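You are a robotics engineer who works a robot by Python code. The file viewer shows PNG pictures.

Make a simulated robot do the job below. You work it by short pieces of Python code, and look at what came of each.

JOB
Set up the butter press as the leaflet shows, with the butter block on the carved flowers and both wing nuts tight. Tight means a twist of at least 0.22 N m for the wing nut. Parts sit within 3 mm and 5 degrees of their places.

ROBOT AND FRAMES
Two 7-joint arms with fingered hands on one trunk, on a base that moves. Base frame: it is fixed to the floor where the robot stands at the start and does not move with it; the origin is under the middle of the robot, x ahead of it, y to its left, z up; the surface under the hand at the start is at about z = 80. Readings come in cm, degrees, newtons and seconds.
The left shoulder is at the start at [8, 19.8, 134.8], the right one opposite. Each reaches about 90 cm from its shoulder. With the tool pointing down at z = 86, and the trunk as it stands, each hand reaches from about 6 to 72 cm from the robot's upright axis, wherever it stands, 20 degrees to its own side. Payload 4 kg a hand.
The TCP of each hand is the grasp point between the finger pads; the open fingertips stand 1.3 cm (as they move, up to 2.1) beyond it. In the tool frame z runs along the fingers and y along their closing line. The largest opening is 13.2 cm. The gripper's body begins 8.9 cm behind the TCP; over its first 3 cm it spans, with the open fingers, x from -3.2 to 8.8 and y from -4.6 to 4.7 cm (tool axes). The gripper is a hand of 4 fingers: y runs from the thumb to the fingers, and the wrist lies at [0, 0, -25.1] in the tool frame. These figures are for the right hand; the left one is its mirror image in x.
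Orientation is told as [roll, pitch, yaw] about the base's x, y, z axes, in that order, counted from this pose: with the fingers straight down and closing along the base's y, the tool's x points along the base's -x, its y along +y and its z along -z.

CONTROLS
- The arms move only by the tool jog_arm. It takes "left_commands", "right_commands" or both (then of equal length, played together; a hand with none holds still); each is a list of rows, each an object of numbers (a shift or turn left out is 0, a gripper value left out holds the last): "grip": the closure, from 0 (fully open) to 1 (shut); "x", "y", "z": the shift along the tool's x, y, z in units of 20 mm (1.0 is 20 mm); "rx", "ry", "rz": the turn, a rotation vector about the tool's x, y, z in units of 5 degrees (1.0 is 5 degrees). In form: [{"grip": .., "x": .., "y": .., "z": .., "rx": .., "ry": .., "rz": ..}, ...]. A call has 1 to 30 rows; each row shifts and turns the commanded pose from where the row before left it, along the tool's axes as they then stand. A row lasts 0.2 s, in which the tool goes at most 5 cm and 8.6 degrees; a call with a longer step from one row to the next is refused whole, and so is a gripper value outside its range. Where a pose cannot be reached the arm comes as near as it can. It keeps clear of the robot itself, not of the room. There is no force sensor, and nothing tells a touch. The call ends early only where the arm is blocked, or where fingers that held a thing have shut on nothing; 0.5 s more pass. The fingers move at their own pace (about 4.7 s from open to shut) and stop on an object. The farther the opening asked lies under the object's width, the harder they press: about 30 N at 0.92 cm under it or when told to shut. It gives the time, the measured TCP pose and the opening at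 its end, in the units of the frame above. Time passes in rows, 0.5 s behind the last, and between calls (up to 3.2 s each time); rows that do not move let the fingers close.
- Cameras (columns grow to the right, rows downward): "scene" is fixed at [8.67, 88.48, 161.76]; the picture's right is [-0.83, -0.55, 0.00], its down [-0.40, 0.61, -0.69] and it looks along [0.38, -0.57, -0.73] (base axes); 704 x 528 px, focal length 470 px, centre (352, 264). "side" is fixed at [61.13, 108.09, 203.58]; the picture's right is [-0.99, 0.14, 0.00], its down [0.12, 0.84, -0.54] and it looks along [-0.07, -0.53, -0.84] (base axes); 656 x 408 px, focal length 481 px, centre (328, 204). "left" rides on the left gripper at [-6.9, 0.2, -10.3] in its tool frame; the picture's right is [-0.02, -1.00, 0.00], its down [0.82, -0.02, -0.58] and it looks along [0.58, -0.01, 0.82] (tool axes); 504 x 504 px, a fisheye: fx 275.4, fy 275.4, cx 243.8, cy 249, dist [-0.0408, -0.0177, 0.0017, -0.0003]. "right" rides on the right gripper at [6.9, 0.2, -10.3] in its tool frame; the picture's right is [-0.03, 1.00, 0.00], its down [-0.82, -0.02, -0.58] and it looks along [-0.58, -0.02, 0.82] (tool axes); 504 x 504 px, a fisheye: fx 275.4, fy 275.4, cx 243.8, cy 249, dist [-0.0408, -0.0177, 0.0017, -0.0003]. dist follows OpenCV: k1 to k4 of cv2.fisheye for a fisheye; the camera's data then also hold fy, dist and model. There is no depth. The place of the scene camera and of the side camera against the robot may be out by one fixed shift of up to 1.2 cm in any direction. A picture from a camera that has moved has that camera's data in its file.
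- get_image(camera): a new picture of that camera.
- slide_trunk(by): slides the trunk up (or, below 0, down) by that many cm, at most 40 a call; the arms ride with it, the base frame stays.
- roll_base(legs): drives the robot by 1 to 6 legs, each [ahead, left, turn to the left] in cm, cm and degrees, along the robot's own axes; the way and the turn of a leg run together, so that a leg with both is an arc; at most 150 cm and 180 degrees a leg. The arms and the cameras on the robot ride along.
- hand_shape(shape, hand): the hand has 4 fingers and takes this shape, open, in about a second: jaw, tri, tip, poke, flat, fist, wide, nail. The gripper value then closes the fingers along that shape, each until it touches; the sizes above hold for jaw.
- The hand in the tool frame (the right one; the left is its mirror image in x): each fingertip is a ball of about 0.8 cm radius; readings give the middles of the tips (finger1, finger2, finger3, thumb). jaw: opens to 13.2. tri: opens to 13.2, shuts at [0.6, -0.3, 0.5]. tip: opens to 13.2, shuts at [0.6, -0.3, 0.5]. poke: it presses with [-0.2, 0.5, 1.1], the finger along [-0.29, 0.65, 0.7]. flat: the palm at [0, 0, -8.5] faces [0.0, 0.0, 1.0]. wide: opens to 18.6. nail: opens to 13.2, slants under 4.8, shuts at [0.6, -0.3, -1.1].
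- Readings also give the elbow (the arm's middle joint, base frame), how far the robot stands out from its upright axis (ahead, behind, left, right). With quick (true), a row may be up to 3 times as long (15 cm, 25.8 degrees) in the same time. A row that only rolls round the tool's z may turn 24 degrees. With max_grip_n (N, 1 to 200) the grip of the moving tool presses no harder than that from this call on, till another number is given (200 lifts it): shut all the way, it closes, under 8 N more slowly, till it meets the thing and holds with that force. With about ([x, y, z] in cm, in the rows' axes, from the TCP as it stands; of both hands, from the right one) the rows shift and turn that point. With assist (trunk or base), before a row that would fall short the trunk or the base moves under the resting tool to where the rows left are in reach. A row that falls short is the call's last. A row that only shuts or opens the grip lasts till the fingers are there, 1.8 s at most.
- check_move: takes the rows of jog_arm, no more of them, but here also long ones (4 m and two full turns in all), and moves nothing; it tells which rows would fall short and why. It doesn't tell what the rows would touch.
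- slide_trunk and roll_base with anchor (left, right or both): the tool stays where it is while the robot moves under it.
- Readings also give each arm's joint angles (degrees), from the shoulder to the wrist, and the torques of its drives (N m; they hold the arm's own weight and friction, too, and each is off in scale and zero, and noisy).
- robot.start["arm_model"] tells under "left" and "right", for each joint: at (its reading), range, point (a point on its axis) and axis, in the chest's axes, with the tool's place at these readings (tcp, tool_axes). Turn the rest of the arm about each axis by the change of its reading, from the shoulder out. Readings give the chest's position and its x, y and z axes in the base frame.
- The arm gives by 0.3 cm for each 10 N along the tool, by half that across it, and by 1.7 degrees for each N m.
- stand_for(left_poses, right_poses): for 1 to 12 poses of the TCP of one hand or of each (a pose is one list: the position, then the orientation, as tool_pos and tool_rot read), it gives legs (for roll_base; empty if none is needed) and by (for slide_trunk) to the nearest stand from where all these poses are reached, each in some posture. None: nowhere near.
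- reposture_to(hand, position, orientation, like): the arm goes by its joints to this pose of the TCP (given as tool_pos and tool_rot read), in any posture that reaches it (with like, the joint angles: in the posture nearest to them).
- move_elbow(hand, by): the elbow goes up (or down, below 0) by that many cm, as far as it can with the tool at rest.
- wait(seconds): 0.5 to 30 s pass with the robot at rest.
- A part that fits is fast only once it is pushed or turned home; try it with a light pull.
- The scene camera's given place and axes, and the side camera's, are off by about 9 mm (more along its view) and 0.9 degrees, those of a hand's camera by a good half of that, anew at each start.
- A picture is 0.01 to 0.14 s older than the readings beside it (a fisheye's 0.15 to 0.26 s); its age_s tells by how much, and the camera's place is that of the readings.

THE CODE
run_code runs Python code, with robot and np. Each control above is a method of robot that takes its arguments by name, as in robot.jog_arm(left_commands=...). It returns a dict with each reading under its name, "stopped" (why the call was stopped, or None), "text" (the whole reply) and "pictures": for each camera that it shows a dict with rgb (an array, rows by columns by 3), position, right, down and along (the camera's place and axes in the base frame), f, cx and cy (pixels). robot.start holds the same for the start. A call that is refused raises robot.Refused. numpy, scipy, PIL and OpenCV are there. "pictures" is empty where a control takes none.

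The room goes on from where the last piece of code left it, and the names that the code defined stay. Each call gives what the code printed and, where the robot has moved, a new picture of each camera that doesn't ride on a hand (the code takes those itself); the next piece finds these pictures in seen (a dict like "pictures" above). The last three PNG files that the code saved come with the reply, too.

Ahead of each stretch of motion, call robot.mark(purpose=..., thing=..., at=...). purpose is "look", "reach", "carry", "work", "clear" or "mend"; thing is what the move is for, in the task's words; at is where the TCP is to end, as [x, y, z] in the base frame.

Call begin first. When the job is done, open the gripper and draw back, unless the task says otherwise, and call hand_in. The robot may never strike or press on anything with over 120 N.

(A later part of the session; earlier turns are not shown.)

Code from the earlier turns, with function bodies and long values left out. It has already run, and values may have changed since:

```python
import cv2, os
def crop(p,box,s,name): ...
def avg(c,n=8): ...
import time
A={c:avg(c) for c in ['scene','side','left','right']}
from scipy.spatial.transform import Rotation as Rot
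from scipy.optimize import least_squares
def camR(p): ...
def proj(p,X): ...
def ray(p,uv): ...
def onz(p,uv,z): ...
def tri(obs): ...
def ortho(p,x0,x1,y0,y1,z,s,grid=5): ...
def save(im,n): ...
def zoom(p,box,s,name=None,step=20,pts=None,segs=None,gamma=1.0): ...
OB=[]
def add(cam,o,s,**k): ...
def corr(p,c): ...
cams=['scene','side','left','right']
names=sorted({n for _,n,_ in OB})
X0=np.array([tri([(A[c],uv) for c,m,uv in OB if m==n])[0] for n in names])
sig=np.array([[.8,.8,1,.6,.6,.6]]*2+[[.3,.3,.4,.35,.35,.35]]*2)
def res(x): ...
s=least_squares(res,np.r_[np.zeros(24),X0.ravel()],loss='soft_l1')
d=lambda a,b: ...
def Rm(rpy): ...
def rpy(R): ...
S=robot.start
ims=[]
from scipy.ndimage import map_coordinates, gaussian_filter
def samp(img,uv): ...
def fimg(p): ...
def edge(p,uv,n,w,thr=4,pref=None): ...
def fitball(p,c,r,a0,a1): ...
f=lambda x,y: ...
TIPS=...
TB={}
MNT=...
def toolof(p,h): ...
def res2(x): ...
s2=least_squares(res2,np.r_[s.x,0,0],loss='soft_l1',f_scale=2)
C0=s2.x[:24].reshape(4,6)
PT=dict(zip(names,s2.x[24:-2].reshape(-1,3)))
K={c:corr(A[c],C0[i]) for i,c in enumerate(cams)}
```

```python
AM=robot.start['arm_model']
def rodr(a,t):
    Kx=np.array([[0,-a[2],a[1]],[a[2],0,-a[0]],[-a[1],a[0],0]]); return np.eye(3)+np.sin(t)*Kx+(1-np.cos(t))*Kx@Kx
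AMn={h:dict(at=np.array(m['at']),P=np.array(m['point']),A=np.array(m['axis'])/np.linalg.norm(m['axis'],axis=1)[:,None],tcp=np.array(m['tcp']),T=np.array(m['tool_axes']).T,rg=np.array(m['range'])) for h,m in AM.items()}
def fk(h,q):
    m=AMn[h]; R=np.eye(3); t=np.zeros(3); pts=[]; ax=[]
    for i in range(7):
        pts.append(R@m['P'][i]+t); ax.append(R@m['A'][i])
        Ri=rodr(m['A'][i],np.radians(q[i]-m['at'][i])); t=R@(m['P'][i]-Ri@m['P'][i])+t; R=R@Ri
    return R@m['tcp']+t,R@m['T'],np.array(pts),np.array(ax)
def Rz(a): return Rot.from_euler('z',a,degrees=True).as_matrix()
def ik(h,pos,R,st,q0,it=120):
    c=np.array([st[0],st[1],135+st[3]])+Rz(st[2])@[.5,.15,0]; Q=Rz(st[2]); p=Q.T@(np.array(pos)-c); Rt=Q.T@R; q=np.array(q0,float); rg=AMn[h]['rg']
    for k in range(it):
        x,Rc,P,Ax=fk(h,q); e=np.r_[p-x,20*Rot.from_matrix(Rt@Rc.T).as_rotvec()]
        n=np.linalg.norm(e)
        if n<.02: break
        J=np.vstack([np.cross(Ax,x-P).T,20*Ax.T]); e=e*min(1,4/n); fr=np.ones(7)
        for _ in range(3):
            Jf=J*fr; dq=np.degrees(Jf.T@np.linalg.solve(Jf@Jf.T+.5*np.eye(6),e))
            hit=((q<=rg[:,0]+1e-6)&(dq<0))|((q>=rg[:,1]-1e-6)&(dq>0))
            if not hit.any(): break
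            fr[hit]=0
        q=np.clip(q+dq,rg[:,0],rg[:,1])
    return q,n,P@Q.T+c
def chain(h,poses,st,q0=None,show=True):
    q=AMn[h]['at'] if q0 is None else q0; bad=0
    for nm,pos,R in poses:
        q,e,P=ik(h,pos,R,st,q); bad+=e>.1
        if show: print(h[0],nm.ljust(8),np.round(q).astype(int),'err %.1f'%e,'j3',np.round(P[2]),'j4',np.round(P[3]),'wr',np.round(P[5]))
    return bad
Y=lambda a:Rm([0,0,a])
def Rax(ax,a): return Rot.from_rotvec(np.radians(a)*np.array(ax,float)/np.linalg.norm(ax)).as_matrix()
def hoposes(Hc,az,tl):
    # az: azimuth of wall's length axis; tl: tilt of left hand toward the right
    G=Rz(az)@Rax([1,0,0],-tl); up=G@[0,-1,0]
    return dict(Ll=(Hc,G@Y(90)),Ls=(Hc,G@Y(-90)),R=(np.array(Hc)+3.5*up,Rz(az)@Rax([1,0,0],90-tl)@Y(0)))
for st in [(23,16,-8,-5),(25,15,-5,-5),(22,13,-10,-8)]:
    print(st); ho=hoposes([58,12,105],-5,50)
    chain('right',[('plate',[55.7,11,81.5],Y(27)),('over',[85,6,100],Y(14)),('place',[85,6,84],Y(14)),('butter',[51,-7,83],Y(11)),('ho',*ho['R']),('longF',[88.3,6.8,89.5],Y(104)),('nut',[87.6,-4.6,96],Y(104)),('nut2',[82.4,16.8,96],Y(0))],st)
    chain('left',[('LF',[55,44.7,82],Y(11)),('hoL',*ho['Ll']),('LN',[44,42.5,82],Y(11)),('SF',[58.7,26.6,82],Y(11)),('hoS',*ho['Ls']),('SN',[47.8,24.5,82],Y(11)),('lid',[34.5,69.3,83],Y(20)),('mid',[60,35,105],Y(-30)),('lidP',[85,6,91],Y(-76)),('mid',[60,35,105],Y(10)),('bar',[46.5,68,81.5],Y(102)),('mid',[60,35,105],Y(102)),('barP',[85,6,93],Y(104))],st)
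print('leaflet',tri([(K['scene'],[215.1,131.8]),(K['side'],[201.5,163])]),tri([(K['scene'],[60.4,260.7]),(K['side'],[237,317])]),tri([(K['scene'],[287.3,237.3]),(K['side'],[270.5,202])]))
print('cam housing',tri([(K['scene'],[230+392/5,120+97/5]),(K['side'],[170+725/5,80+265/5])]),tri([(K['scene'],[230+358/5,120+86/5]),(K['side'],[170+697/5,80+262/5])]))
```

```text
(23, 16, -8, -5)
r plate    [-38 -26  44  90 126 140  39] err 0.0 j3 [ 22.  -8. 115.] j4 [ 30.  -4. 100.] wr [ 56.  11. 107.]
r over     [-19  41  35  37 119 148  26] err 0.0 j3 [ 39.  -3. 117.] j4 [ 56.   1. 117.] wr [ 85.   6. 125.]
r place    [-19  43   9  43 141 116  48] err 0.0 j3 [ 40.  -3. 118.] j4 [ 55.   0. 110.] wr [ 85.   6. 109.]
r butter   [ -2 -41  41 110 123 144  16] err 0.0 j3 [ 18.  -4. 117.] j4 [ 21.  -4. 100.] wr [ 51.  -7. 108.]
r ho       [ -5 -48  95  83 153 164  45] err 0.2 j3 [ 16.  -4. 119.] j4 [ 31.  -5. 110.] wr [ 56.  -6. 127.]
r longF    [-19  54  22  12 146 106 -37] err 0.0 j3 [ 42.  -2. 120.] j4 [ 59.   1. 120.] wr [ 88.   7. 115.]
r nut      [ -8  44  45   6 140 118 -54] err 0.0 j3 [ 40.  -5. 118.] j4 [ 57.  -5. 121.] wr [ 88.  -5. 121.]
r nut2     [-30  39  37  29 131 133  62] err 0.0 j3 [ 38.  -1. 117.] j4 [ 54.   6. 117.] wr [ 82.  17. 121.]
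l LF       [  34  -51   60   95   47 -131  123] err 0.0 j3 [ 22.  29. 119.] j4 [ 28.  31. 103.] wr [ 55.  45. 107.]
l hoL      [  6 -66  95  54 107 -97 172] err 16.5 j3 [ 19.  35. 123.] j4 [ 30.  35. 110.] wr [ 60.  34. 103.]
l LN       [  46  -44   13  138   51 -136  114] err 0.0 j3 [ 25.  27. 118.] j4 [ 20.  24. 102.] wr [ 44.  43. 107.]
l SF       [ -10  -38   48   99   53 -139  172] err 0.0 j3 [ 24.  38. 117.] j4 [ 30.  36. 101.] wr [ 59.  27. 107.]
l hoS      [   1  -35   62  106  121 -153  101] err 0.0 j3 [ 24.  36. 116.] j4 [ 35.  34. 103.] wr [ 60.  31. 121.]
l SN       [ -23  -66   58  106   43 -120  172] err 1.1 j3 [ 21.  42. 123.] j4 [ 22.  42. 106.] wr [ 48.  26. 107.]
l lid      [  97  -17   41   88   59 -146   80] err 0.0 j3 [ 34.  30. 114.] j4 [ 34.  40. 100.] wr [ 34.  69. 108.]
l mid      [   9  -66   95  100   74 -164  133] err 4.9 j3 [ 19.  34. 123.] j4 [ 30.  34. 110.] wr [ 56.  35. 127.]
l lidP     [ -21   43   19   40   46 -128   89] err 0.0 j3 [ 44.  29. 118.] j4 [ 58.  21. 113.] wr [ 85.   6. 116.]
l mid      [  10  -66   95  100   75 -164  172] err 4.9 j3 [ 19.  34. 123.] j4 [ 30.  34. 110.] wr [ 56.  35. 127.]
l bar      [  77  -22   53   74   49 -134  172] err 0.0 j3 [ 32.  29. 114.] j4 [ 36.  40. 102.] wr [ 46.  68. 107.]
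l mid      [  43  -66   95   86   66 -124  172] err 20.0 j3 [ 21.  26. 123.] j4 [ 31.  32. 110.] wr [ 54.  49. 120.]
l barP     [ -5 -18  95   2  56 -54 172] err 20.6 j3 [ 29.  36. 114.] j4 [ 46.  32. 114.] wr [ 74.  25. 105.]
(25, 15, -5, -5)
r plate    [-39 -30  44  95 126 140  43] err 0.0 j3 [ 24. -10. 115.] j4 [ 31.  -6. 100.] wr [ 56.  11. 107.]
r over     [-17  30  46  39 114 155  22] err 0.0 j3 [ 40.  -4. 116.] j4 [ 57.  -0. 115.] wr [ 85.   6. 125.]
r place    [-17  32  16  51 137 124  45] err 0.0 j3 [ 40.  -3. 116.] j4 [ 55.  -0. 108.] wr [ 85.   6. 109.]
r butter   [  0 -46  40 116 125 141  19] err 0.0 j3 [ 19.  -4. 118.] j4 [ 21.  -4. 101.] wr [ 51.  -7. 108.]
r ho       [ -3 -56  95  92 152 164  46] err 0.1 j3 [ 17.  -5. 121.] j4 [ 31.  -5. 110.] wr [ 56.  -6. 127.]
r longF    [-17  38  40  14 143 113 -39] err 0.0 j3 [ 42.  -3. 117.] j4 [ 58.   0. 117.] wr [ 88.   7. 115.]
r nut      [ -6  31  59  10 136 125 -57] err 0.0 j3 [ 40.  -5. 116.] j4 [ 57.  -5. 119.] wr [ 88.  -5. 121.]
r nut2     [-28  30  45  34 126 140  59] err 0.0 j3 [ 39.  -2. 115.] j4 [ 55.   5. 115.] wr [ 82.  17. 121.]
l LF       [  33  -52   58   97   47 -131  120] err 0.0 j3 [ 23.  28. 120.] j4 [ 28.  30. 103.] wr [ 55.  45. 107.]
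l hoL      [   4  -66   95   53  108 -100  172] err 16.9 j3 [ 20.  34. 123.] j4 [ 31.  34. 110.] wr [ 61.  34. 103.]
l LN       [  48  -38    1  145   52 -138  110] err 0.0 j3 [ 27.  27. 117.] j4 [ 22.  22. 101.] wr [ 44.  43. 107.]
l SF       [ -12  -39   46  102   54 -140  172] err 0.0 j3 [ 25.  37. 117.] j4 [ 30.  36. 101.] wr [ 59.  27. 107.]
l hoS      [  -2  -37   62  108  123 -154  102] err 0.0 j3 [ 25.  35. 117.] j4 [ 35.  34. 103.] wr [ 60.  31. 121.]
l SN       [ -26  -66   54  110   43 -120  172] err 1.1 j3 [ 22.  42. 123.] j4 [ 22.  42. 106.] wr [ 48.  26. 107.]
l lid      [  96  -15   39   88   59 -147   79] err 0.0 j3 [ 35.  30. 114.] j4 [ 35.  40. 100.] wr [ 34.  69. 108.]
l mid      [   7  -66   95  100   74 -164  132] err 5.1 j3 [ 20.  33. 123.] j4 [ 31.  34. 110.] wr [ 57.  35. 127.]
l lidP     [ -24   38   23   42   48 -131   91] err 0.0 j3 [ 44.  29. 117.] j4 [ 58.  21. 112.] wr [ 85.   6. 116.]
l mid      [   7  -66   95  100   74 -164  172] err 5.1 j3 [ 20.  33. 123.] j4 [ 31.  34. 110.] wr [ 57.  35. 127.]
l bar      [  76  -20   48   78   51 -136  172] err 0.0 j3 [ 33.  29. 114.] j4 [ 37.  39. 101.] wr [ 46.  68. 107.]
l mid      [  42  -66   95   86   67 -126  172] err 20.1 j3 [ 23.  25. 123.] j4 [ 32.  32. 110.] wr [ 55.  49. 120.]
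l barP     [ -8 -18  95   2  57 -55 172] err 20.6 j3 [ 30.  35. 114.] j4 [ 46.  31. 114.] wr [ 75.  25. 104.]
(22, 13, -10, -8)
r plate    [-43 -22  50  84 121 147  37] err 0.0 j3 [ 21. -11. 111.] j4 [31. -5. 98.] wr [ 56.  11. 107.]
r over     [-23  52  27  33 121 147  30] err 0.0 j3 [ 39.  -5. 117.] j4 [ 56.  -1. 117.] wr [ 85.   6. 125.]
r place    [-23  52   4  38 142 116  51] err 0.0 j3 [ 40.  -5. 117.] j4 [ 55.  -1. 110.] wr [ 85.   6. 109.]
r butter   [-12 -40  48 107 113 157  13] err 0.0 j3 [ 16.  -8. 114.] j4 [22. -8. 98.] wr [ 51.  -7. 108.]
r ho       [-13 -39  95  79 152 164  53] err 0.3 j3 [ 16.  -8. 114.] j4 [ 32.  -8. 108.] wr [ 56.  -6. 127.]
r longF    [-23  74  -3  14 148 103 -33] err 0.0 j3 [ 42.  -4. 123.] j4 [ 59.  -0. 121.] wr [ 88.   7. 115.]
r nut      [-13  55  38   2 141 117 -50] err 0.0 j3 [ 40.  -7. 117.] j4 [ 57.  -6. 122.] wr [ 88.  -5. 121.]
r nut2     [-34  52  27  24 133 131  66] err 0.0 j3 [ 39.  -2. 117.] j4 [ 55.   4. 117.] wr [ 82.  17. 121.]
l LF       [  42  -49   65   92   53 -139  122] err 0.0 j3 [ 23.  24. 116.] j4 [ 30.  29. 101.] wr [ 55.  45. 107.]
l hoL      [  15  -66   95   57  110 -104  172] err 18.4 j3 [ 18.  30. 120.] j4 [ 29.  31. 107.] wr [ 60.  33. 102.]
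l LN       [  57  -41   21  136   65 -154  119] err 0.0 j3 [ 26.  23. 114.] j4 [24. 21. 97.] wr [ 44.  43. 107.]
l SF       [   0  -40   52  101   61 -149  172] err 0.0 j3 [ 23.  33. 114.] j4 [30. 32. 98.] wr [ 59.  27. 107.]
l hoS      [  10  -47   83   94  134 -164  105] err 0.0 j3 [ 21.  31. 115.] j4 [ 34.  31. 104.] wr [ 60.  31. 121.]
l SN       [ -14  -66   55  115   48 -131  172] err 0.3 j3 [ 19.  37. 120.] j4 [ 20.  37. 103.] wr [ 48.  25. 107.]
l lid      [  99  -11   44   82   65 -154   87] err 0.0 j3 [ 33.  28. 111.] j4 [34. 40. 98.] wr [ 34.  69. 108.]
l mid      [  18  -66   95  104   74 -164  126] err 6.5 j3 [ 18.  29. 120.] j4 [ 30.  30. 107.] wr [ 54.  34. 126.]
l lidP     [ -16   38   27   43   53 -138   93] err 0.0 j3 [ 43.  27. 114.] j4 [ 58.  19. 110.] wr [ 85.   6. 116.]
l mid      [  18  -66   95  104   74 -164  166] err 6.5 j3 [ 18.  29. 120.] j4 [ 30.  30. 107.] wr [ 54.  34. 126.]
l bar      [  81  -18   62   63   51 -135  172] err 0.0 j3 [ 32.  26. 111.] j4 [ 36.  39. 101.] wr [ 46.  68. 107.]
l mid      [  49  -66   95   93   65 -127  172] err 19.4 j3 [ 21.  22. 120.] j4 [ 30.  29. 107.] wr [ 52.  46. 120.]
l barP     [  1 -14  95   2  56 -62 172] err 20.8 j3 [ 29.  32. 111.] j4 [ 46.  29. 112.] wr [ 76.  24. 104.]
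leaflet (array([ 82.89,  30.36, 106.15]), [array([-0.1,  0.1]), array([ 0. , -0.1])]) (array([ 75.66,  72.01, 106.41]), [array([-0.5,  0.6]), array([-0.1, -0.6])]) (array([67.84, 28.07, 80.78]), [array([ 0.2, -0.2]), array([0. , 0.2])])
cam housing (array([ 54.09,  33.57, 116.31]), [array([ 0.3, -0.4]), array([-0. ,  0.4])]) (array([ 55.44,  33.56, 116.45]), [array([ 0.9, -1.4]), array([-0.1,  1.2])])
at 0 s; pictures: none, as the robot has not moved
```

```python
PAR={};PRI={};OBS=[];VW={}
def par(n,v,s=None):
    PAR[n]=float(v); PRI[n]=(float(v),s if s else 30.)
class Rec(dict):
    def __init__(s,d): s.d=d; s.u=set()
    def __getitem__(s,k): s.u.add(k); return s.d[k]
def vec(P,n,k=6): return np.array([P[f'{n}.{i}'] for i in range(k)])
def pvec(n,v,s):
    for i in range(len(v)): par(f'{n}.{i}',v[i],s[i])
def rv(w):
    t=np.linalg.norm(w); return np.eye(3) if t<1e-12 else rodr(np.asarray(w)/t,np.radians(t))
for i,c in enumerate(cams):
    pvec(c,np.zeros(6),sig[i]*1.3)
    for k in range(6): PAR[f'{c}.{k}']=C0[i,k]
def newview(n,c,p,js=(.07,.12)):
    VW[n]=dict(p=p,c=c,n=n)
    if c in MNT:
        VW[n]['T']=toolof(p,c); pvec('v'+n,np.zeros(6),[js[0]]*3+[js[1]]*3)
        dk=(cv2.GaussianBlur(p['rgb'],(0,0),1.2).max(-1)<(62 if c=='left' else 48)).astype(np.uint8)
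        dk=cv2.morphologyEx(dk,cv2.MORPH_OPEN,cv2.getStructuringElement(2,(19,19))); VW[n]['mask']=cv2.dilate(dk,cv2.getStructuringElement(2,(13,13)))
def vtool(P,n):
    o,R=VW[n]['T']; j=vec(P,'v'+n); return o+j[:3],rv(j[3:])@R
def vcam(P,n):
    v=VW[n]; c=v['c']; q={k:v['p'][k] for k in v['p']}; k=vec(P,c)
    if c in MNT:
        o,R=vtool(P,n); pos=o+R@MNT[c][0]; M=MNT[c][1]@R.T
    else: pos=q['position']; M=camR(q)
    q['position']=pos+k[:3]@M; q['right'],q['down'],q['along']=rv(k[3:]).T@M; return q
INST={}
def inst(n,model,o,R,s,hand=None):
    INST[n]=dict(m=model,R=R,hand=hand); pvec(n,[*o,0,0,0],s)
def ipose(P,n,vn=None):
    I=INST[n]; x=vec(P,n); o,R=x[:3],rv(x[3:])@I['R']
    if I['hand'] and vn:
        t,Q=vtool(P,vn if VW[vn]['c']==I['hand'] else VW[vn]['with'][I['hand']]); return t+Q@o,Q@R
    return o,R
def prism(poly,z0,z1):
    # ccw polygon -> edges (a,b,n1,n2)
    E=[]; poly=np.array(poly,float); n=len(poly); D=np.roll(poly,-1,0)-poly; N=np.c_[D[:,1],-D[:,0],np.zeros(n)]/np.linalg.norm(D,axis=1)[:,None]
    for i in range(n):
        a,b=poly[i],poly[(i+1)%n]
        E+=[[(*a,z1),(*b,z1),N[i],(0,0,1)],[(*a,z0),(*b,z0),N[i],(0,0,-1)],[(*a,z0),(*a,z1),N[i],N[i-1]]]
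    return np.array(E,float)
rect=lambda l,w,x=0,y=0:[(x-l/2,y-w/2),(x+l/2,y-w/2),(x+l/2,y+w/2),(x-l/2,y+w/2)]
bx=lambda l,w,z0,z1,x=0,y=0:((x-l/2,y-w/2,z0),(x+l/2,y+w/2,z1))
def mbox(k): return lambda P:(prism(rect(P[k+'L'],P[k+'W']),-P[k+'H'],0),[bx(P[k+'L'],P[k+'W'],-P[k+'H'],0)])
def mwall(k):
    # x along length, +y toward the slotted edge, origin mid-thickness
    def f(P):
        l,h,t,s,w,dp=P[k+'L']/2,P[k+'W']/2,P['wT']/2,P[k+'S'],P['slotW']/2,P[k+'D']
        poly=[(-l,-h),(l,-h),(l,h),(s+w,h),(s+w,h-dp),(s-w,h-dp),(s-w,h),(-s+w,h),(-s+w,h-dp),(-s-w,h-dp),(-s-w,h),(-l,h)]
        return prism(poly,-t,t),[((-l,-h,-t),(l,h-dp,t)),((-s+w,-h,-t),(s-w,h,t)),((-l,-h,-t),(-s-w,h,t)),((s+w,-h,-t),(l,h,t))]
    return f
def mbase(P):
    E=[prism(rect(P['baL'],P['baW']),-P['baH'],0)]
    for s in(-1,1): E.append(prism(rect(P['grL'],P['grW'],0,s*P['grY'])[::-1],-.5,0)[0::3])
    return np.concatenate(E),[bx(P['baL'],P['baW'],-P['baH'],0)]
def mlid(P): return np.concatenate([prism(rect(P['liL'],P['liW']),-P['liH'],0),prism(rect(P['haL'],P['haW']),0,P['haH'])]),[bx(P['liL'],P['liW'],-P['liH'],0),bx(P['haL'],P['haW'],0,P['haH'])]
def occl(X,c,boxes):
    out=np.zeros(len(X),bool); D=c-X; D=np.where(np.abs(D)<1e-9,1e-9,D)
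    for lo,hi in boxes:
        t0=(np.array(lo)+.03-X)/D; t1=(np.array(hi)-.03-X)/D; a=np.minimum(t0,t1).max(1); b=np.maximum(t0,t1).min(1); out|=(a<b)&(b>0)&(a<1)
    return out
from scipy.spatial import cKDTree
def vis(vn,n,others=(),sp=3.):
    q=vcam(PAR,vn); o,R=ipose(PAR,n,vn); E,B=INST[n]['m'](PAR); c=(q['position']-o)@R; XX=[];II=[];DD=[]
    for i,(a,b,n1,n2) in enumerate(E):
        if max((c-a)@n1,(c-a)@n2)<=0: continue
        L=np.linalg.norm(np.diff(proj(q,np.linspace(a,b,4)@R.T+o),axis=0),axis=1).sum()
        if L<5 or L>3000: continue
        t=np.linspace(2/L,1-2/L,max(2,int(L/sp))); XX.append(a+t[:,None]*(b-a)); II+=[i]*len(t); DD+=[(b-a)*1e-3]*len(t)
    if not XX: return np.zeros((0,2)),np.zeros((0,2)),np.zeros(0,int)
    X=np.concatenate(XX); II=np.array(II); ok=~occl(X,c,B); W=X@R.T+o
    for m in others:
        if m==n: continue
        o2,R2=ipose(PAR,m,vn); ok&=~occl((W-o2)@R2,(q['position']-o2)@R2,INST[m]['m'](PAR)[1])
    uv=proj(q,W); tg=proj(q,W+np.array(DD)@R.T)-uv; tg/=np.linalg.norm(tg,axis=1)[:,None]; hh,ww=q['rgb'].shape[:2]
    ok&=(uv[:,0]>4)&(uv[:,0]<ww-4)&(uv[:,1]>4)&(uv[:,1]<hh-4)
    if 'mask' in VW[vn]:
        ok&=np.hypot(uv[:,0]-q['cx'],uv[:,1]-q['cy'])<278
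        ok&=VW[vn]['mask'][np.clip(uv[:,1].astype(int),0,hh-1),np.clip(uv[:,0].astype(int),0,ww-1)]==0
    return uv[ok],np.c_[-tg[ok,1],tg[ok,0]],II[ok]
def addobs(key,f,**k):
    OBS[:]=[o for o in OBS if o['key']!=key]; r=Rec(PAR); f(r); OBS.append(dict(key=key,f=f,u=sorted(r.u),**k))
def dropobs(fn): OBS[:]=[o for o in OBS if not fn(o['key'])]
def meas(vn,n,w=2.,others=(),only=None,thr=7,sep=2.6):
    uv,nr,II=vis(vn,n,others); dropobs(lambda k:k==(vn,n))
    if len(uv)<3: return
    u2,_,I2=vis(vn,n,others,1.); T=cKDTree(u2); keep=np.array([all(I2[j]==i for j in js) for js,i in zip(T.query_ball_point(uv,sep),II)])
    if only is not None: keep&=np.isin(II,only)
    if keep.sum()<3: return
    e,ok=edge(VW[vn]['p'],uv[keep],nr[keep],w+.5,thr); e=e[ok]; I=II[keep][ok]
    if len(e)<3: return
    p=VW[vn]['p']; Dc=ray(p,e)@camR(p).T; cnt=np.bincount(I)[I]; wt=1/np.sqrt(1+cnt*.6)
    def f(P):
        q=vcam(P,vn); o,R=ipose(P,n,vn); E=INST[n]['m'](P)[0]; M=np.array([q['right'],q['down'],q['along']])
        ab=(E[I,:2]@R.T+o-q['position'])@M.T; N=np.cross(ab[:,0],ab[:,1]); return (N*Dc).sum(1)/np.linalg.norm(N,axis=1)*p['f']
    addobs((vn,n),f,w=wt/.3,sc=.6,e=e)
def pobs(vn,key,fn,uv,s=.5): addobs((vn,key),lambda P:(proj(vcam(P,vn),fn(P))-uv).ravel(),w=1/s,sc=2*s)
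def solve(it=6,fix=()):
    ns=[n for n in sorted({n for o in OBS for n in o['u']}) if n not in fix]; ix={n:i for i,n in enumerate(ns)}
    for _ in range(it):
        Hs=np.diag([1/PRI[n][1]**2 for n in ns]); g=np.array([(PAR[n]-PRI[n][0])/PRI[n][1]**2 for n in ns])
        for o in OBS:
            us=[n for n in o['u'] if n in ix]; x=np.array([PAR[n] for n in us]); r=o['f'](PAR)
            if 'J' not in o or o['us']!=us or np.abs(x-o['x']).max()>.15:
                J=[]
                for n in us:
                    PAR[n]+=1e-4; J.append((o['f'](PAR)-r)/1e-4); PAR[n]-=1e-4
                o['J']=np.array(J).T; o['us']=us; o['x']=x
            J=o['J']; W=o['w']**2/(1+(r/o['sc'])**2); k=[ix[n] for n in us]; Hs[np.ix_(k,k)]+=J.T@(W[:,None]*J); g[k]+=J.T@(W*r)
        dx=-np.linalg.solve(Hs,g)
        for n in ns: PAR[n]+=dx[ix[n]]
        if np.abs(dx).max()<2e-3: break
    global SD,COV,CIX; COV=np.linalg.inv(Hs); CIX=ix; SD=dict(zip(ns,np.sqrt(np.diag(COV))))
def show(vn,ns,box=None,s=None,name=None,gamma=1.,pts=None,others=None):
    q=vcam(PAR,vn); U=np.concatenate([vis(vn,n,ns if others is None else others,2.)[0] for n in ns]) if ns else np.zeros((0,2))
    if box is None: box=(max(0,int(U[:,0].min())-15),max(0,int(U[:,1].min())-15),min(q['rgb'].shape[1],int(U[:,0].max())+15),min(q['rgb'].shape[0],int(U[:,1].max())+15))
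    s=s or min(8,1250/(box[2]-box[0]),1000/(box[3]-box[1])); im=zoom(q,box,s,gamma=gamma,pts=pts)
    for u in (U-box[:2])*s-.5: cv2.circle(im,(int(u[0]*16),int(u[1]*16)),12,(0,255,255),-1,cv2.LINE_AA,4)
    if name: save(im,name)
    return im
def rep(*ns):
    for n in ns:
        if n in INST:
            o,R=ipose(PAR,n); print(n,o,'eul',Rot.from_matrix(R).as_euler('xyz',degrees=True),'d',vec(PAR,n)[3:],'sd',np.array([SD.get(f'{n}.{i}',0) for i in range(6)]))
        elif n+'.0' in PAR: print(n,vec(PAR,n),'sd',np.array([SD.get(f'{n}.{i}',0) for i in range(6)]))
    print({n:round(PAR[n],2) for n in ns if n in PAR})
DIM=dict(plL=10.7,plW=5.4,plH=1.3,buL=10.35,buW=5.2,buH=4,lwL=16.1,lwW=8.5,lwS=6.2,lwD=4,swL=11.2,swW=8,swS=3.65,swD=4,wT=1,slotW=1.25,baL=28,baW=15.8,baH=2.4,grL=16.4,grW=1.25,grY=3.65,brL=26,brW=3,brH=1.6,liL=10.7,liW=5.6,liH=1,haL=8,haW=2,haH=3)
for k,v in DIM.items(): par(k,v,.5)
fl=[5,5,5,.03,.03,10]
for n,k in [('LF','lw'),('LN','lw'),('SF','sw'),('SN','sw')]: inst(n,mwall(k),np.mean([PT[n+c] for c in('fl','fr','nl','nr')],0)-[0,0,.5],Rz(101.1),fl)
inst('plate',mbox('pl'),PT['fl_m'],Rz(116.8),fl); inst('butter',mbox('bu'),np.mean([PT['B'+c] for c in('fl','fr','nl','nr')],0),Rz(100.6),fl)
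inst('base',mbase,[85,6.05,82.7],Rz(103.7),fl)
bl=onz(K['scene'],[170+96/3,100+1090/3],82); print(bl,np.linalg.norm(bl-PT['barr'])); dv=bl-PT['barr']
inst('bar',mbox('br'),(bl+PT['barr'])/2,Rz(np.degrees(np.arctan2(dv[1],dv[0]))),fl)
lc=onz(K['scene'],np.array([[267,988],[441,1033],[411,1129],[229,1082]])/3+[170,100],81.3); print(lc); dv=lc[0]+lc[3]-lc[1]-lc[2]
inst('lid',mlid,lc.mean(0),Rz(np.degrees(np.arctan2(dv[1],dv[0]))),fl)
for c in cams: newview(c+'0',c,A[c])
par('tipy',0,.06); par('tipz',0,.08)
for h in MNT:
    T4=np.array([t for t,_,_ in TB[h]])
    pobs(h+'0','tips',lambda P,h=h,T4=T4:(lambda o,R:(T4+np.sign(T4)*[0,P['tipy'],P['tipz']])@R.T+o)(*vtool(P,h+'0')),np.array([b[:2] for _,b,_ in TB[h]]),.8)
def loc(n,vn,fn): return lambda P:(lambda o,R:np.array(fn(P),float)@R.T+o)(*ipose(P,n,vn))
par('flS',2.8,.3);par('pinS',3.5,.3);par('pinH',.6,.3);par('rodS',11,.3);par('rodH',13.7,1);par('holS',11,.3)
LP={'fl_l':('plate',lambda P:[P['flS'],0,0]),'fl_m':('plate',lambda P:[0,0,0]),'fl_r':('plate',lambda P:[-P['flS'],0,0]),'pinl':('base',lambda P:[P['pinS'],0,P['pinH']]),'pinr':('base',lambda P:[-P['pinS'],0,P['pinH']]),'rodlf':('base',lambda P:[P['rodS'],0,0]),'rodrf':('base',lambda P:[-P['rodS'],0,0]),'rodlt':('base',lambda P:[P['rodS'],0,P['rodH']]),'rodrt':('base',lambda P:[-P['rodS'],0,P['rodH']]),'barr':('bar',lambda P:[-P['holS'],0,0])}
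for c,n,uv in OB:
    if n in LP: pobs(c+'0',n,loc(LP[n][0],c+'0',LP[n][1]),uv,1. if n[:3] in('rod','pin') else .4)
use={'scene0':['LF','LN','SN','plate','butter','bar','lid','base'],'side0':['LF','LN','SF','plate','butter','bar','lid'],'left0':['LF','LN','SF','SN','plate','butter','bar','lid'],'right0':['SF','SN','LF','plate','butter','base']}
t=time.time()
for w in(3,2,1.5):
    for vn in use:
        for n in use[vn]: meas(vn,n,w)
    solve()
print(time.time()-t); rep(*cams,*INST,*DIM,'pinS','pinH','rodS','rodH','holS','tipy','tipz')
show('left0',use['left0'],name='a.png'); show('right0',use['right0'],name='b.png',gamma=.7); show('scene0',use['scene0'],name='c.png')
print('corner',onz(K['right'],[189,246],0),onz(K['scene'],[432,302],0),onz(K['scene'],[505,320],0))
```

```text
[44.55 78.78 82.  ] 21.86471110506757
[[40.87 68.98 81.3 ]
 [30.83 65.42 81.3 ]
 [29.03 70.57 81.3 ]
 [39.02 74.24 81.3 ]]
1.239546298980713
scene [ 0.39  0.25 -0.23 -0.64 -0.21 -0.68] sd [0.31 0.28 0.35 0.14 0.16 0.16]
side [-0.58  0.3   0.25 -0.03  0.17  0.22] sd [0.6  0.52 0.5  0.21 0.24 0.18]
left [-0.18 -0.55 -0.45  0.02  0.54  0.47] sd [0.06 0.07 0.1  0.22 0.17 0.12]
right [ 0.   -0.21  0.97  0.51 -0.11  0.33] sd [0.05 0.06 0.09 0.2  0.17 0.12]
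LF [54.88 44.66 82.12] eul [  0.    -0.   100.98] d [ 0.    0.   -0.12] sd [0.11 0.11 0.16 0.03 0.03 0.19]
LN [43.92 42.54 82.12] eul [  0.    -0.   101.05] d [ 0.    0.   -0.05] sd [0.11 0.1  0.16 0.03 0.03 0.19]
SF [58.66 26.53 82.09] eul [ -0.    -0.   100.85] d [ 0.    0.   -0.25] sd [0.09 0.07 0.16 0.03 0.03 0.22]
SN [47.69 24.42 82.09] eul [ -0.    -0.   101.03] d [ 0.    0.   -0.07] sd [0.09 0.07 0.15 0.03 0.03 0.23]
plate [55.65 10.92 81.63] eul [  0.     0.   116.82] d [-0.    0.    0.02] sd [0.09 0.07 0.16 0.03 0.03 0.29]
butter [50.98 -7.02 84.79] eul [ -0.     0.   100.84] d [-0.   -0.    0.24] sd [0.1  0.09 0.16 0.03 0.03 0.27]
base [84.92  6.14 82.77] eul [ -0.    -0.   103.61] d [ 0.   -0.   -0.09] sd [0.15 0.1  0.18 0.03 0.03 0.2 ]
bar [46.6  68.06 81.88] eul [  0.    0.  102.1] d [-0.    0.    0.31] sd [0.15 0.18 0.17 0.03 0.03 0.19]
lid [34.66 69.82 81.53] eul [-0.  -0.  19.8] d [-0.   -0.   -0.04] sd [0.17 0.18 0.17 0.03 0.03 0.34]
{'plL': np.float64(10.82), 'plW': np.float64(5.76), 'plH': np.float64(1.51), 'buL': np.float64(10.36), 'buW': np.float64(5.29), 'buH': np.float64(4.05), 'lwL': np.float64(16.19), 'lwW': np.float64(8.5), 'lwS': np.float64(6.09), 'lwD': np.float64(3.96), 'swL': np.float64(11.21), 'swW': np.float64(7.95), 'swS': np.float64(3.62), 'swD': np.float64(4.02), 'wT': np.float64(1.14), 'slotW': np.float64(1.25), 'baL': np.float64(27.99), 'baW': np.float64(15.87), 'baH': np.float64(2.47), 'grL': np.float64(16.42), 'grW': np.float64(1.39), 'grY': np.float64(3.61), 'brL': np.float64(25.66), 'brW': np.float64(3.17), 'brH': np.float64(1.75), 'liL': np.float64(10.73), 'liW': np.float64(5.73), 'liH': np.float64(1.34), 'haL': np.float64(7.87), 'haW': np.float64(2.09), 'haH': np.float64(2.94), 'pinS': np.float64(3.51), 'pinH': np.float64(0.49),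 'rodS': np.float64(11.01), 'rodH': np.float64(13.7), 'holS': np.float64(11.05), 'tipy': np.float64(-0.03), 'tipz': np.float64(-0.03)}
corner [130.99 -34.12  -0.  ] [ 49.47 -36.01   0.  ] [ 19.46 -44.61   0.  ]
at 0 s; pictures: a.png, b.png, c.png
```

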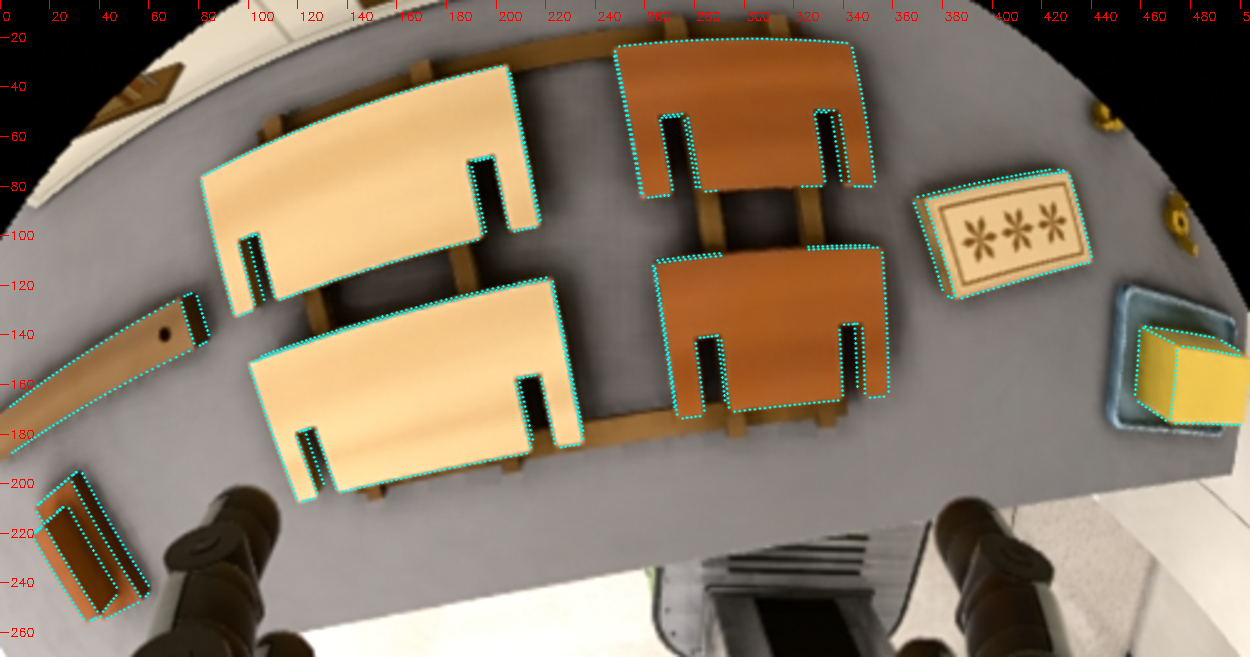

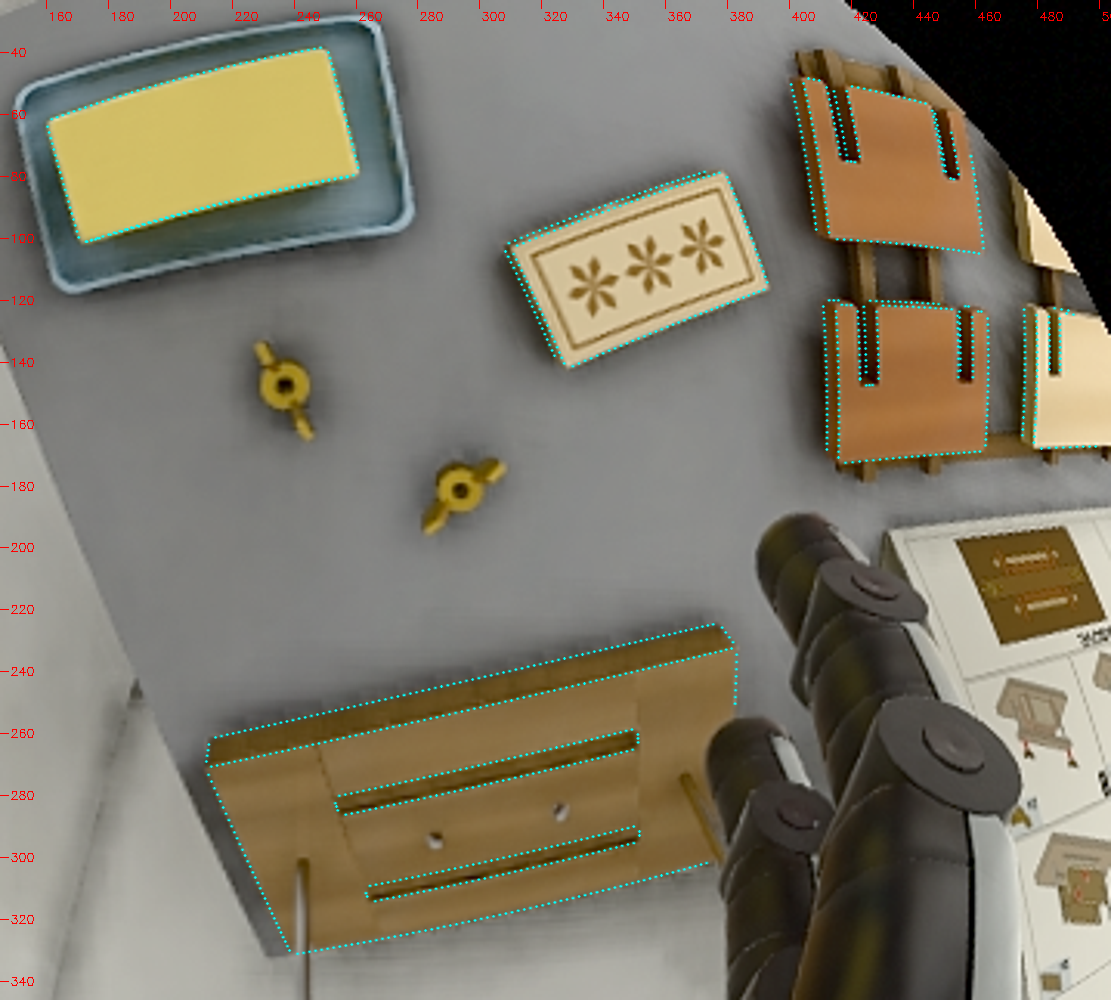

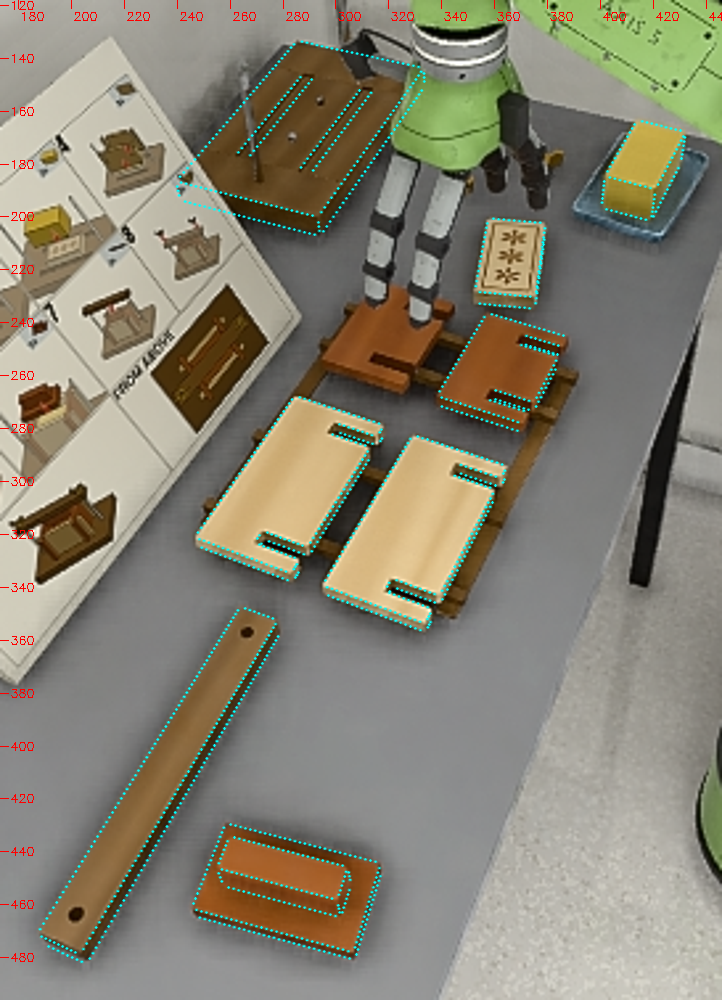

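```python
ST=robot.start; LOG=[]
CMD={h:toolof(A[h],h) for h in MNT}; CMD={h:(CMD[h][0],Rm([0,0,0])) for h in MNT}; GR={'left':0.,'right':0.}
def rel(Ra,Rb): return np.degrees(Rot.from_matrix(Ra.T@Rb).as_rotvec())
gw=lambda w,full=13.2:float(np.clip(1-w/full,0,1))
def dense(start,wps,v,wv,blend):
    # waypoints (pos,R) -> smoothed dense path, parameter in rows
    P=[np.array(start[0],float)];Q=[Rot.from_matrix(start[1]).as_quat()]; p0,R0=start; ds=.05
    for p,R in wps:
        p=np.array(p,float); w=rel(R0,R); n=max(1,int(max(np.linalg.norm(p-p0)/v,np.linalg.norm(w)/wv)/ds))
        for t in np.arange(1,n+1)/n:
            P.append(p0+t*(p-p0)); q=Rot.from_matrix(R0@rv(w*t)).as_quat(); Q.append(q if q@Q[-1]>0 else -q)
        p0,R0=p,R
    Z=np.c_[P,Q]; k=max(1,int(blend/ds)); Z=np.r_[[Z[0]]*(k-1),Z,[Z[-1]]*(k-1)] if k>1 else Z
    Z=np.stack([np.convolve(Z[:,i],np.ones(k)/k,'valid') for i in range(7)],1); return Z,(len(Z)-1)*ds
def mkrows(start,Z,n,g0,g1,gs):
    rows=[]; p0,R0=start; path=[]
    for i in range(1,n+1):
        z=np.array([np.interp(i/n*(len(Z)-1),np.arange(len(Z)),Z[:,k]) for k in range(7)]); p,R=z[:3],Rot.from_quat(z[3:]).as_matrix()
        r=dict(zip(['x','y','z','rx','ry','rz'],map(float,np.r_[(p-p0)@R0/2,rel(R0,R)/5])))
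        if g1 is not None and i/n>=gs: r['grip']=float(g1)
        rows.append(r); p0,R0=p,R; path.append((p,R))
    return rows,path
def status(r,hs=('left','right')):
    global ST; ST=r; LOG.append((r,dict(CMD)))
    if r.get('stopped'): print('STOPPED',r['stopped'],r['text'][:400])
    for h in hs:
        print('t',r['t'],h,np.array(r[h+'_tool_pos']),np.array(r[h+'_tool_rot']),'dpos',np.array(r[h+'_tool_pos'])-CMD[h][0],'drot',rel(CMD[h][1],Rm(r[h+'_tool_rot'])),'w',r[h+'_gripper_width'])
        print('   q',r[h+'_joint angles'],'tq',r[h+'_joint torques'],'tips',r[h+'_fingertips'])
    print('   base',r['robot x, y, heading'],'chest',r['chest position'])
def plan(L=None,R=None,gl=None,gr=None,v=3.5,wv=8.,blend=2.5,gs=0,n=None):
    W={h:w for h,w in(('left',L),('right',R)) if w is not None}; G={'left':gl,'right':gr}; D={h:dense(CMD[h],W[h],v,wv,blend) for h in W}
    n=n or max(1,int(np.ceil(max(d[1] for d in D.values()))))
    return {h:mkrows(CMD[h],D[h][0],n,GR[h],G[h],gs) for h in W},n
def chk(**k):
    pl,n=plan(**k)
    if n>30: pl,_=plan(**{**k,'n':30})
    r=robot.check_move(**{h+'_commands':pl[h][0] for h in pl}); print(n,'rows:',r['text']); return r
def go(quiet=False,**k):
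    pl,n=plan(**k); m=int(np.ceil(n/30)); b=np.linspace(0,n,m+1).astype(int)
    for i0,i1 in zip(b[:-1],b[1:]):
        r=robot.jog_arm(**{h+'_commands':pl[h][0][i0:i1] for h in pl})
        for h in pl: CMD[h]=pl[h][1][i1-1]
        off=max(np.linalg.norm(r[h+'_tool_pos']-CMD[h][0]) for h in pl)
        if r.get('stopped') or off>1.5:
            status(r,pl); print(r['text'][:500])
            for h in pl: CMD[h]=(np.array(r[h+'_tool_pos']),Rm(r[h+'_tool_rot']))
            raise RuntimeError('move ended short')
    status(r,() if quiet else pl); return r
def grip(h,g,N=None,n=1):
    r=robot.jog_arm(**{h+'_commands':[{'grip':float(g)}]*n},**({'max_grip_n':N} if N else {})); GR[h]=g; status(r,[h]); return r
def snap(n,c,k=4,**kw):
    p=avg(c,k); newview(n,c,p,**kw); VW[n]['cmd']=dict(CMD); VW[n]['st']=ST
    if c in MNT:
        o,R=VW[n]['T']; print(n,'cam-derived tool',o,'vs cmd',o-CMD[c][0],rel(CMD[c][1],R),'vs read',o-ST[c+'_tool_pos'],rel(Rm(ST[c+'_tool_rot']),R))
    return p
STAND=np.array([24,14.5,-6])
pre=lambda p:Rz(-STAND[2])@(np.array(p)-[*STAND[:2],0])
pL=pre([54,44.5,94]); print(pL)
chain('left',[('a',[36,33,100],Y(-80)),('b',pL,Y(-163))],(0,0,0,0))
ho=hoposes([62,13,100],0,60)
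chain('left',[('a',[60,44,94],Y(-80)),('b',[54,44.5,94],Y(-169)),('LF',[55,44.7,82],Y(-169)),('ho',*ho['Ls']),('LNup',[44,42.5,90],Y(-169)),('LN',[44,42.5,82],Y(-169)),('SF',[58.7,26.6,82],Y(-169)),('ho',*ho['Ll']),('SNup',[47.8,24.5,90],Y(-169)),('SN',[47.8,24.5,82],Y(-169)),('lid',[34.5,69.3,83],Y(-160)),('mid',[60,35,98],Y(-110)),('lidP',[85,6,91],Y(-76)),('bar',[46.5,68,81.5],Y(-78)),('barP',[85,6,100],Y(-76))],(*STAND,0))
chain('right',[('over',[85,6,100],Y(14)),('place',[85,6,84],Y(14)),('butter',[51,-7,83],Y(11)),('ho',*ho['R']),('longF',[88.3,6.8,89.5],Y(104)),('nut',[87.6,-4.6,96],Y(104)),('nut2',[82.4,16.8,96],Y(0))],(*STAND,0))
mv=dict(L=[(pL,Y(-163))],R=[([55.65,10.92,88],Y(26.8))],gr=gw(12.3))
r=chk(**mv); print(r.keys())
```

```text
[26.7  32.97 94.  ]
l a        [  25  -46   91   74   74 -164   59] err 0.0 j3 [ -3.  15. 123.] j4 [ 10.  21. 114.] wr [ 36.  33. 125.]
l b        [  35  -48   59  107   74 -164  -34] err 0.0 j3 [ -2.  13. 124.] j4 [  3.  16. 108.] wr [ 27.  33. 119.]
l a        [  28  -39   62   95   74 -164   62] err 0.0 j3 [ 24.  29. 122.] j4 [ 34.  33. 108.] wr [ 60.  44. 119.]
l b        [  35  -48   59  108   74 -164  -34] err 0.0 j3 [ 23.  27. 124.] j4 [ 29.  30. 108.] wr [ 54.  45. 119.]
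l LF       [  35  -25   14  116   49 -133  -59] err 0.0 j3 [ 28.  30. 120.] j4 [ 28.  30. 103.] wr [ 55.  45. 107.]
l ho       [   9  -54   80   72  101 -119   47] err 0.0 j3 [ 21.  33. 125.] j4 [ 31.  33. 112.] wr [ 62.  35. 113.]
l LNup     [  49  -39    9  144   64 -153  -58] err 0.0 j3 [ 26.  26. 122.] j4 [ 23.  23. 106.] wr [ 44.  43. 115.]
l LN       [  49  -32   -9  140   43 -123  -79] err 0.0 j3 [ 28.  27. 121.] j4 [ 22.  22. 106.] wr [ 44.  43. 107.]
l SF       [  -9  -12   -4  124   52 -137  -12] err 0.0 j3 [ 31.  34. 119.] j4 [ 30.  35. 101.] wr [ 59.  27. 107.]
l ho       [   9   -6   -2  127  114 -135 -106] err 0.0 j3 [ 32.  33. 118.] j4 [ 33.  33. 101.] wr [ 62.  35. 113.]
l SNup     [ -27  -46   30  129   62 -150   16] err 0.0 j3 [ 24.  40. 123.] j4 [ 23.  41. 106.] wr [ 48.  25. 115.]
l SN       [ -27  -37    9  128   44 -126   -2] err 0.0 j3 [ 26.  39. 122.] j4 [ 22.  41. 105.] wr [ 48.  25. 107.]
l lid      [  96    0    8  100   53 -138 -107] err 0.0 j3 [ 34.  33. 118.] j4 [ 34.  39. 102.] wr [ 34.  69. 108.]
l mid      [  10  -58   86   88   68 -157   44] err 0.0 j3 [ 20.  32. 126.] j4 [ 31.  33. 113.] wr [ 60.  35. 123.]
l lidP     [ -22   37   32   22   36 -111   78] err 0.0 j3 [ 43.  29. 122.] j4 [ 58.  20. 119.] wr [ 85.   6. 116.]
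l bar      [  77  -19   50   67   41 -120  -18] err 0.0 j3 [ 32.  28. 119.] j4 [ 36.  39. 107.] wr [ 46.  68. 107.]
l barP     [ -22   36   47   18   44 -125   86] err 0.0 j3 [ 43.  29. 122.] j4 [ 58.  21. 123.] wr [ 85.   6. 125.]
r over     [-18  36  28  47 122 145  30] err 0.0 j3 [ 40.  -4. 121.] j4 [ 56.  -0. 117.] wr [ 85.   6. 125.]
r place    [-18  42   3  44 146 108  54] err 0.0 j3 [ 41.  -4. 123.] j4 [ 55.  -0. 113.] wr [ 85.   6. 109.]
r butter   [ -3 -36  25 115 132 131  28] err 0.0 j3 [ 20.  -5. 121.] j4 [ 21.  -5. 104.] wr [ 51.  -7. 108.]
r ho       [-14 -26  65  89 140 164  43] err 0.0 j3 [ 23.  -7. 120.] j4 [ 36.  -5. 109.] wr [ 62.  -1. 125.]
r longF    [-18  49  18  19 148 103 -34] err 0.0 j3 [ 42.  -3. 124.] j4 [ 59.   0. 121.] wr [ 88.   7. 115.]
r nut      [ -7  35  42  20 139 120 -53] err 0.0 j3 [ 40.  -6. 121.] j4 [ 57.  -5. 121.] wr [ 88.  -5. 121.]
r nut2     [-29  36  29  39 133 130  66] err 0.0 j3 [ 39.  -2. 121.] j4 [ 54.   5. 118.] wr [ 82.  17. 121.]
23 rows: left hand would fall short: row 11, 12, 13, 14, 15, 16, 17, 18, 19, 20, 21, 22 (row 11: the arm would meet the robot's body; short by 0.3 cm and 2.0 degrees; the last pose is in reach with the trunk moved by 5.0 cm; with assist the robot looks for a place from which the rows are in reach)
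left fingertips at the last pose, as now bent (base frame): [[27.0, 25.4, 93.4], [30.5, 26.4, 93.4], [26.2, 40.6, 93.4], [22.7, 39.5, 93.4]]
right fingertips at the last pose, as now bent (base frame): [[50.5, 16.7, 87.6], [53.8, 18.3, 87.6], [60.4, 5.1, 87.6], [57.2, 3.4, 87.6]]
dict_keys(['stopped', 'text', 'left hand would fall short', 'left fingertips at the last pose, as now bent (base frame)', 'right fingertips at the last pose, as now bent (base frame)', 'pictures'])
at 0 s; pictures: scene, side
```

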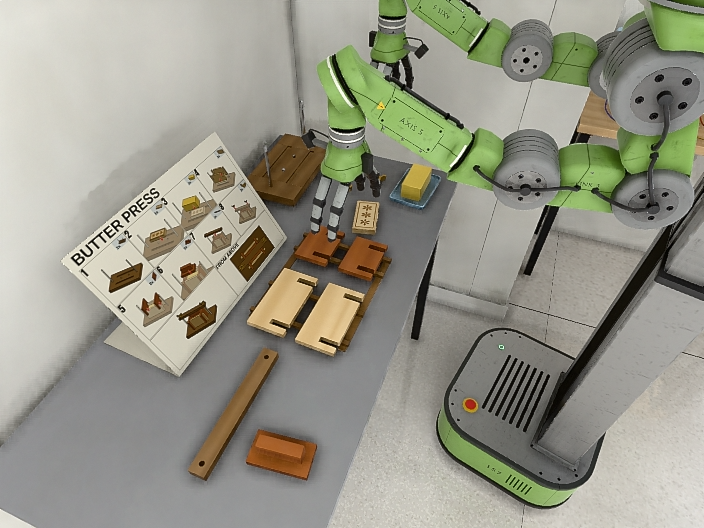

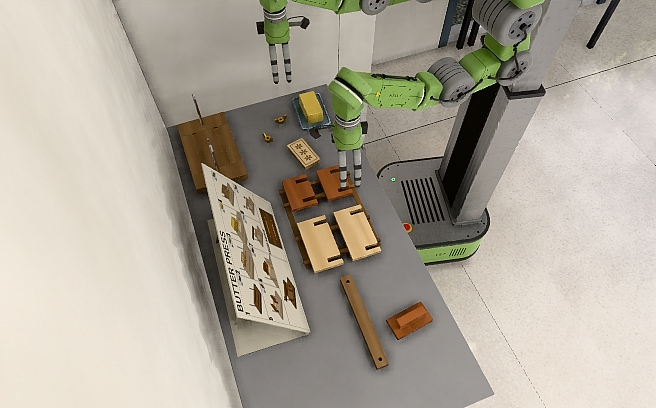

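```python
def rowsof(start,poses):
    rows=[]; p0,R0=start
    for p,R in poses:
        p=np.array(p,float); rows.append(dict(zip(['x','y','z','rx','ry','rz'],map(float,np.r_[(p-p0)@R0/2,rel(R0,R)/5])))); p0,R0=p,R
    return rows
def chkseq(h,poses,st=None):
    if st is not None: poses=[(Rz(-st[2])@(np.array(p)-[st[0],st[1],st[3]]),Rz(-st[2])@R) for p,R in poses]
    r=robot.check_move(**{h+'_commands':rowsof(CMD[h],poses)}); return [l for l in r['text'].split('\n') if 'fingertips' not in l]
for st in [(24,14.5,-6,0),(22,12,-5,0),(20,10,0,0),(22,12,5,0)]:
    print(st)
    print(' L1',chkseq('left',[([55,44.7,89],Y(-169)),([55,44.7,82],Y(-169)),([55,44.7,87],Y(-169)),ho['Ls'],([44,42.5,87],Y(-169)),([44,42.5,82],Y(-169)),([44,42.5,86],Y(-169)),ho['Ls']],st))
    print(' L2',chkseq('left',[([58.7,26.6,89],Y(-169)),([58.7,26.6,82],Y(-169)),([58.7,26.6,87],Y(-169)),ho['Ll'],([47.7,24.4,88],Y(-169)),([47.7,24.4,82],Y(-169)),([47.7,24.4,86],Y(-169)),ho['Ll']],st))
    print(' L3',chkseq('left',[([34.6,69.8,90],Y(-160)),([34.6,69.8,84],Y(-160)),([60,35,93],Y(-110)),([85,6,96],Y(-76)),([85,6,91],Y(-76)),([46.6,68,82],Y(-78)),([85,6,100],Y(-76))],st))
    print(' R1',chkseq('right',[([85,6,100],Y(14)),([85,6,84],Y(14)),([51,-7,90],Y(11)),([51,-7,83],Y(11)),ho['R'],([88.4,7,100],Y(104)),([88.4,7,89],Y(104)),([87.6,-4.6,99],Y(104)),([82.4,16.8,96],Y(0))],st))
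```

```text
(24, 14.5, -6, 0)
 L1 ["left hand would fall short: row 4, 5, 6, 7, 8 (row 4: the arm would meet the robot's body; short by 30.0 cm and 82.0 degrees; another posture of the arm reaches the last pose; with assist the robot looks for a place from which the rows are in reach)"]
 L2 ['every row is in reach']
 L3 ["left hand would fall short: row 1, 2, 3, 4, 5, 6, 7 (row 1: the arm would meet the robot's body; short by 34.6 cm and 108.0 degrees; no clear posture reaches the last pose from here; it does with the base 0.0 cm ahead and -10.0 to the left; it does with the tool turned by [-13.0, -27.0, 0.0] degrees about the base axes; with assist the robot looks for a place from which the rows are in reach)"]
 R1 ['every row is in reach']
(22, 12, -5, 0)
 L1 ["left hand would fall short: row 4, 5, 6, 7, 8 (row 4: the arm would meet the robot's body; short by 26.3 cm and 72.0 degrees; another posture of the arm reaches the last pose; with assist the robot looks for a place from which the rows are in reach)"]
 L2 ['every row is in reach']
 L3 ['left hand would fall short: row 4, 5, 6, 7 (row 4: the arm would meet the other arm; short by 7.9 cm and 7.0 degrees; no clear posture reaches the last pose from here; it does with the base 0.0 cm ahead and -10.0 to the left; it does with the tool turned by [-14.0, -5.0, 0.0] degrees about the base axes; with assist the robot looks for a place from which the rows are in reach)']
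 R1 ['right hand would fall short: row 7 (row 7: the arm is stretched; short by 1.2 cm and 0.0 degrees; another posture of the arm reaches the last pose; with assist the robot looks for a place from which the rows are in reach)']
(20, 10, 0, 0)
 L1 ["left hand would fall short: row 5, 6, 7, 8 (row 5: the arm would meet the robot's body; short by 25.7 cm and 67.0 degrees; another posture of the arm reaches the last pose; with assist the robot looks for a place from which the rows are in reach)"]
 L2 ['every row is in reach']
 L3 ['left hand would fall short: row 4, 5, 6, 7 (row 4: the arm would meet the other arm; short by 12.0 cm and 10.0 degrees; no clear posture reaches the last pose from here; it does with the base 0.0 cm ahead and -10.0 to the left; it does with the tool turned by [-29.0, -7.0, 0.0] degrees about the base axes; with assist the robot looks for a place from which the rows are in reach)']
 R1 ['right hand would fall short: row 7 (row 7: the arm is stretched; short by 3.7 cm and 0.0 degrees; another posture of the arm reaches the last pose; with assist the robot looks for a place from which the rows are in reach)']
(22, 12, 5, 0)
 L1 ["left hand would fall short: row 5, 6, 7, 8 (row 5: the arm would meet the robot's body; short by 24.6 cm and 64.0 degrees; another posture of the arm reaches the last pose; with assist the robot looks for a place from which the rows are in reach)"]
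 L2 ['every row is in reach']
 L3 ['left hand would fall short: row 4, 5, 6, 7 (row 4: the arm would meet the other arm; short by 16.8 cm and 15.0 degrees; the last pose is in reach with the trunk moved by -15.0 cm; with assist the robot looks for a place from which the rows are in reach)']
 R1 ['every row is in reach']
at 0 s; pictures: scene, side
```

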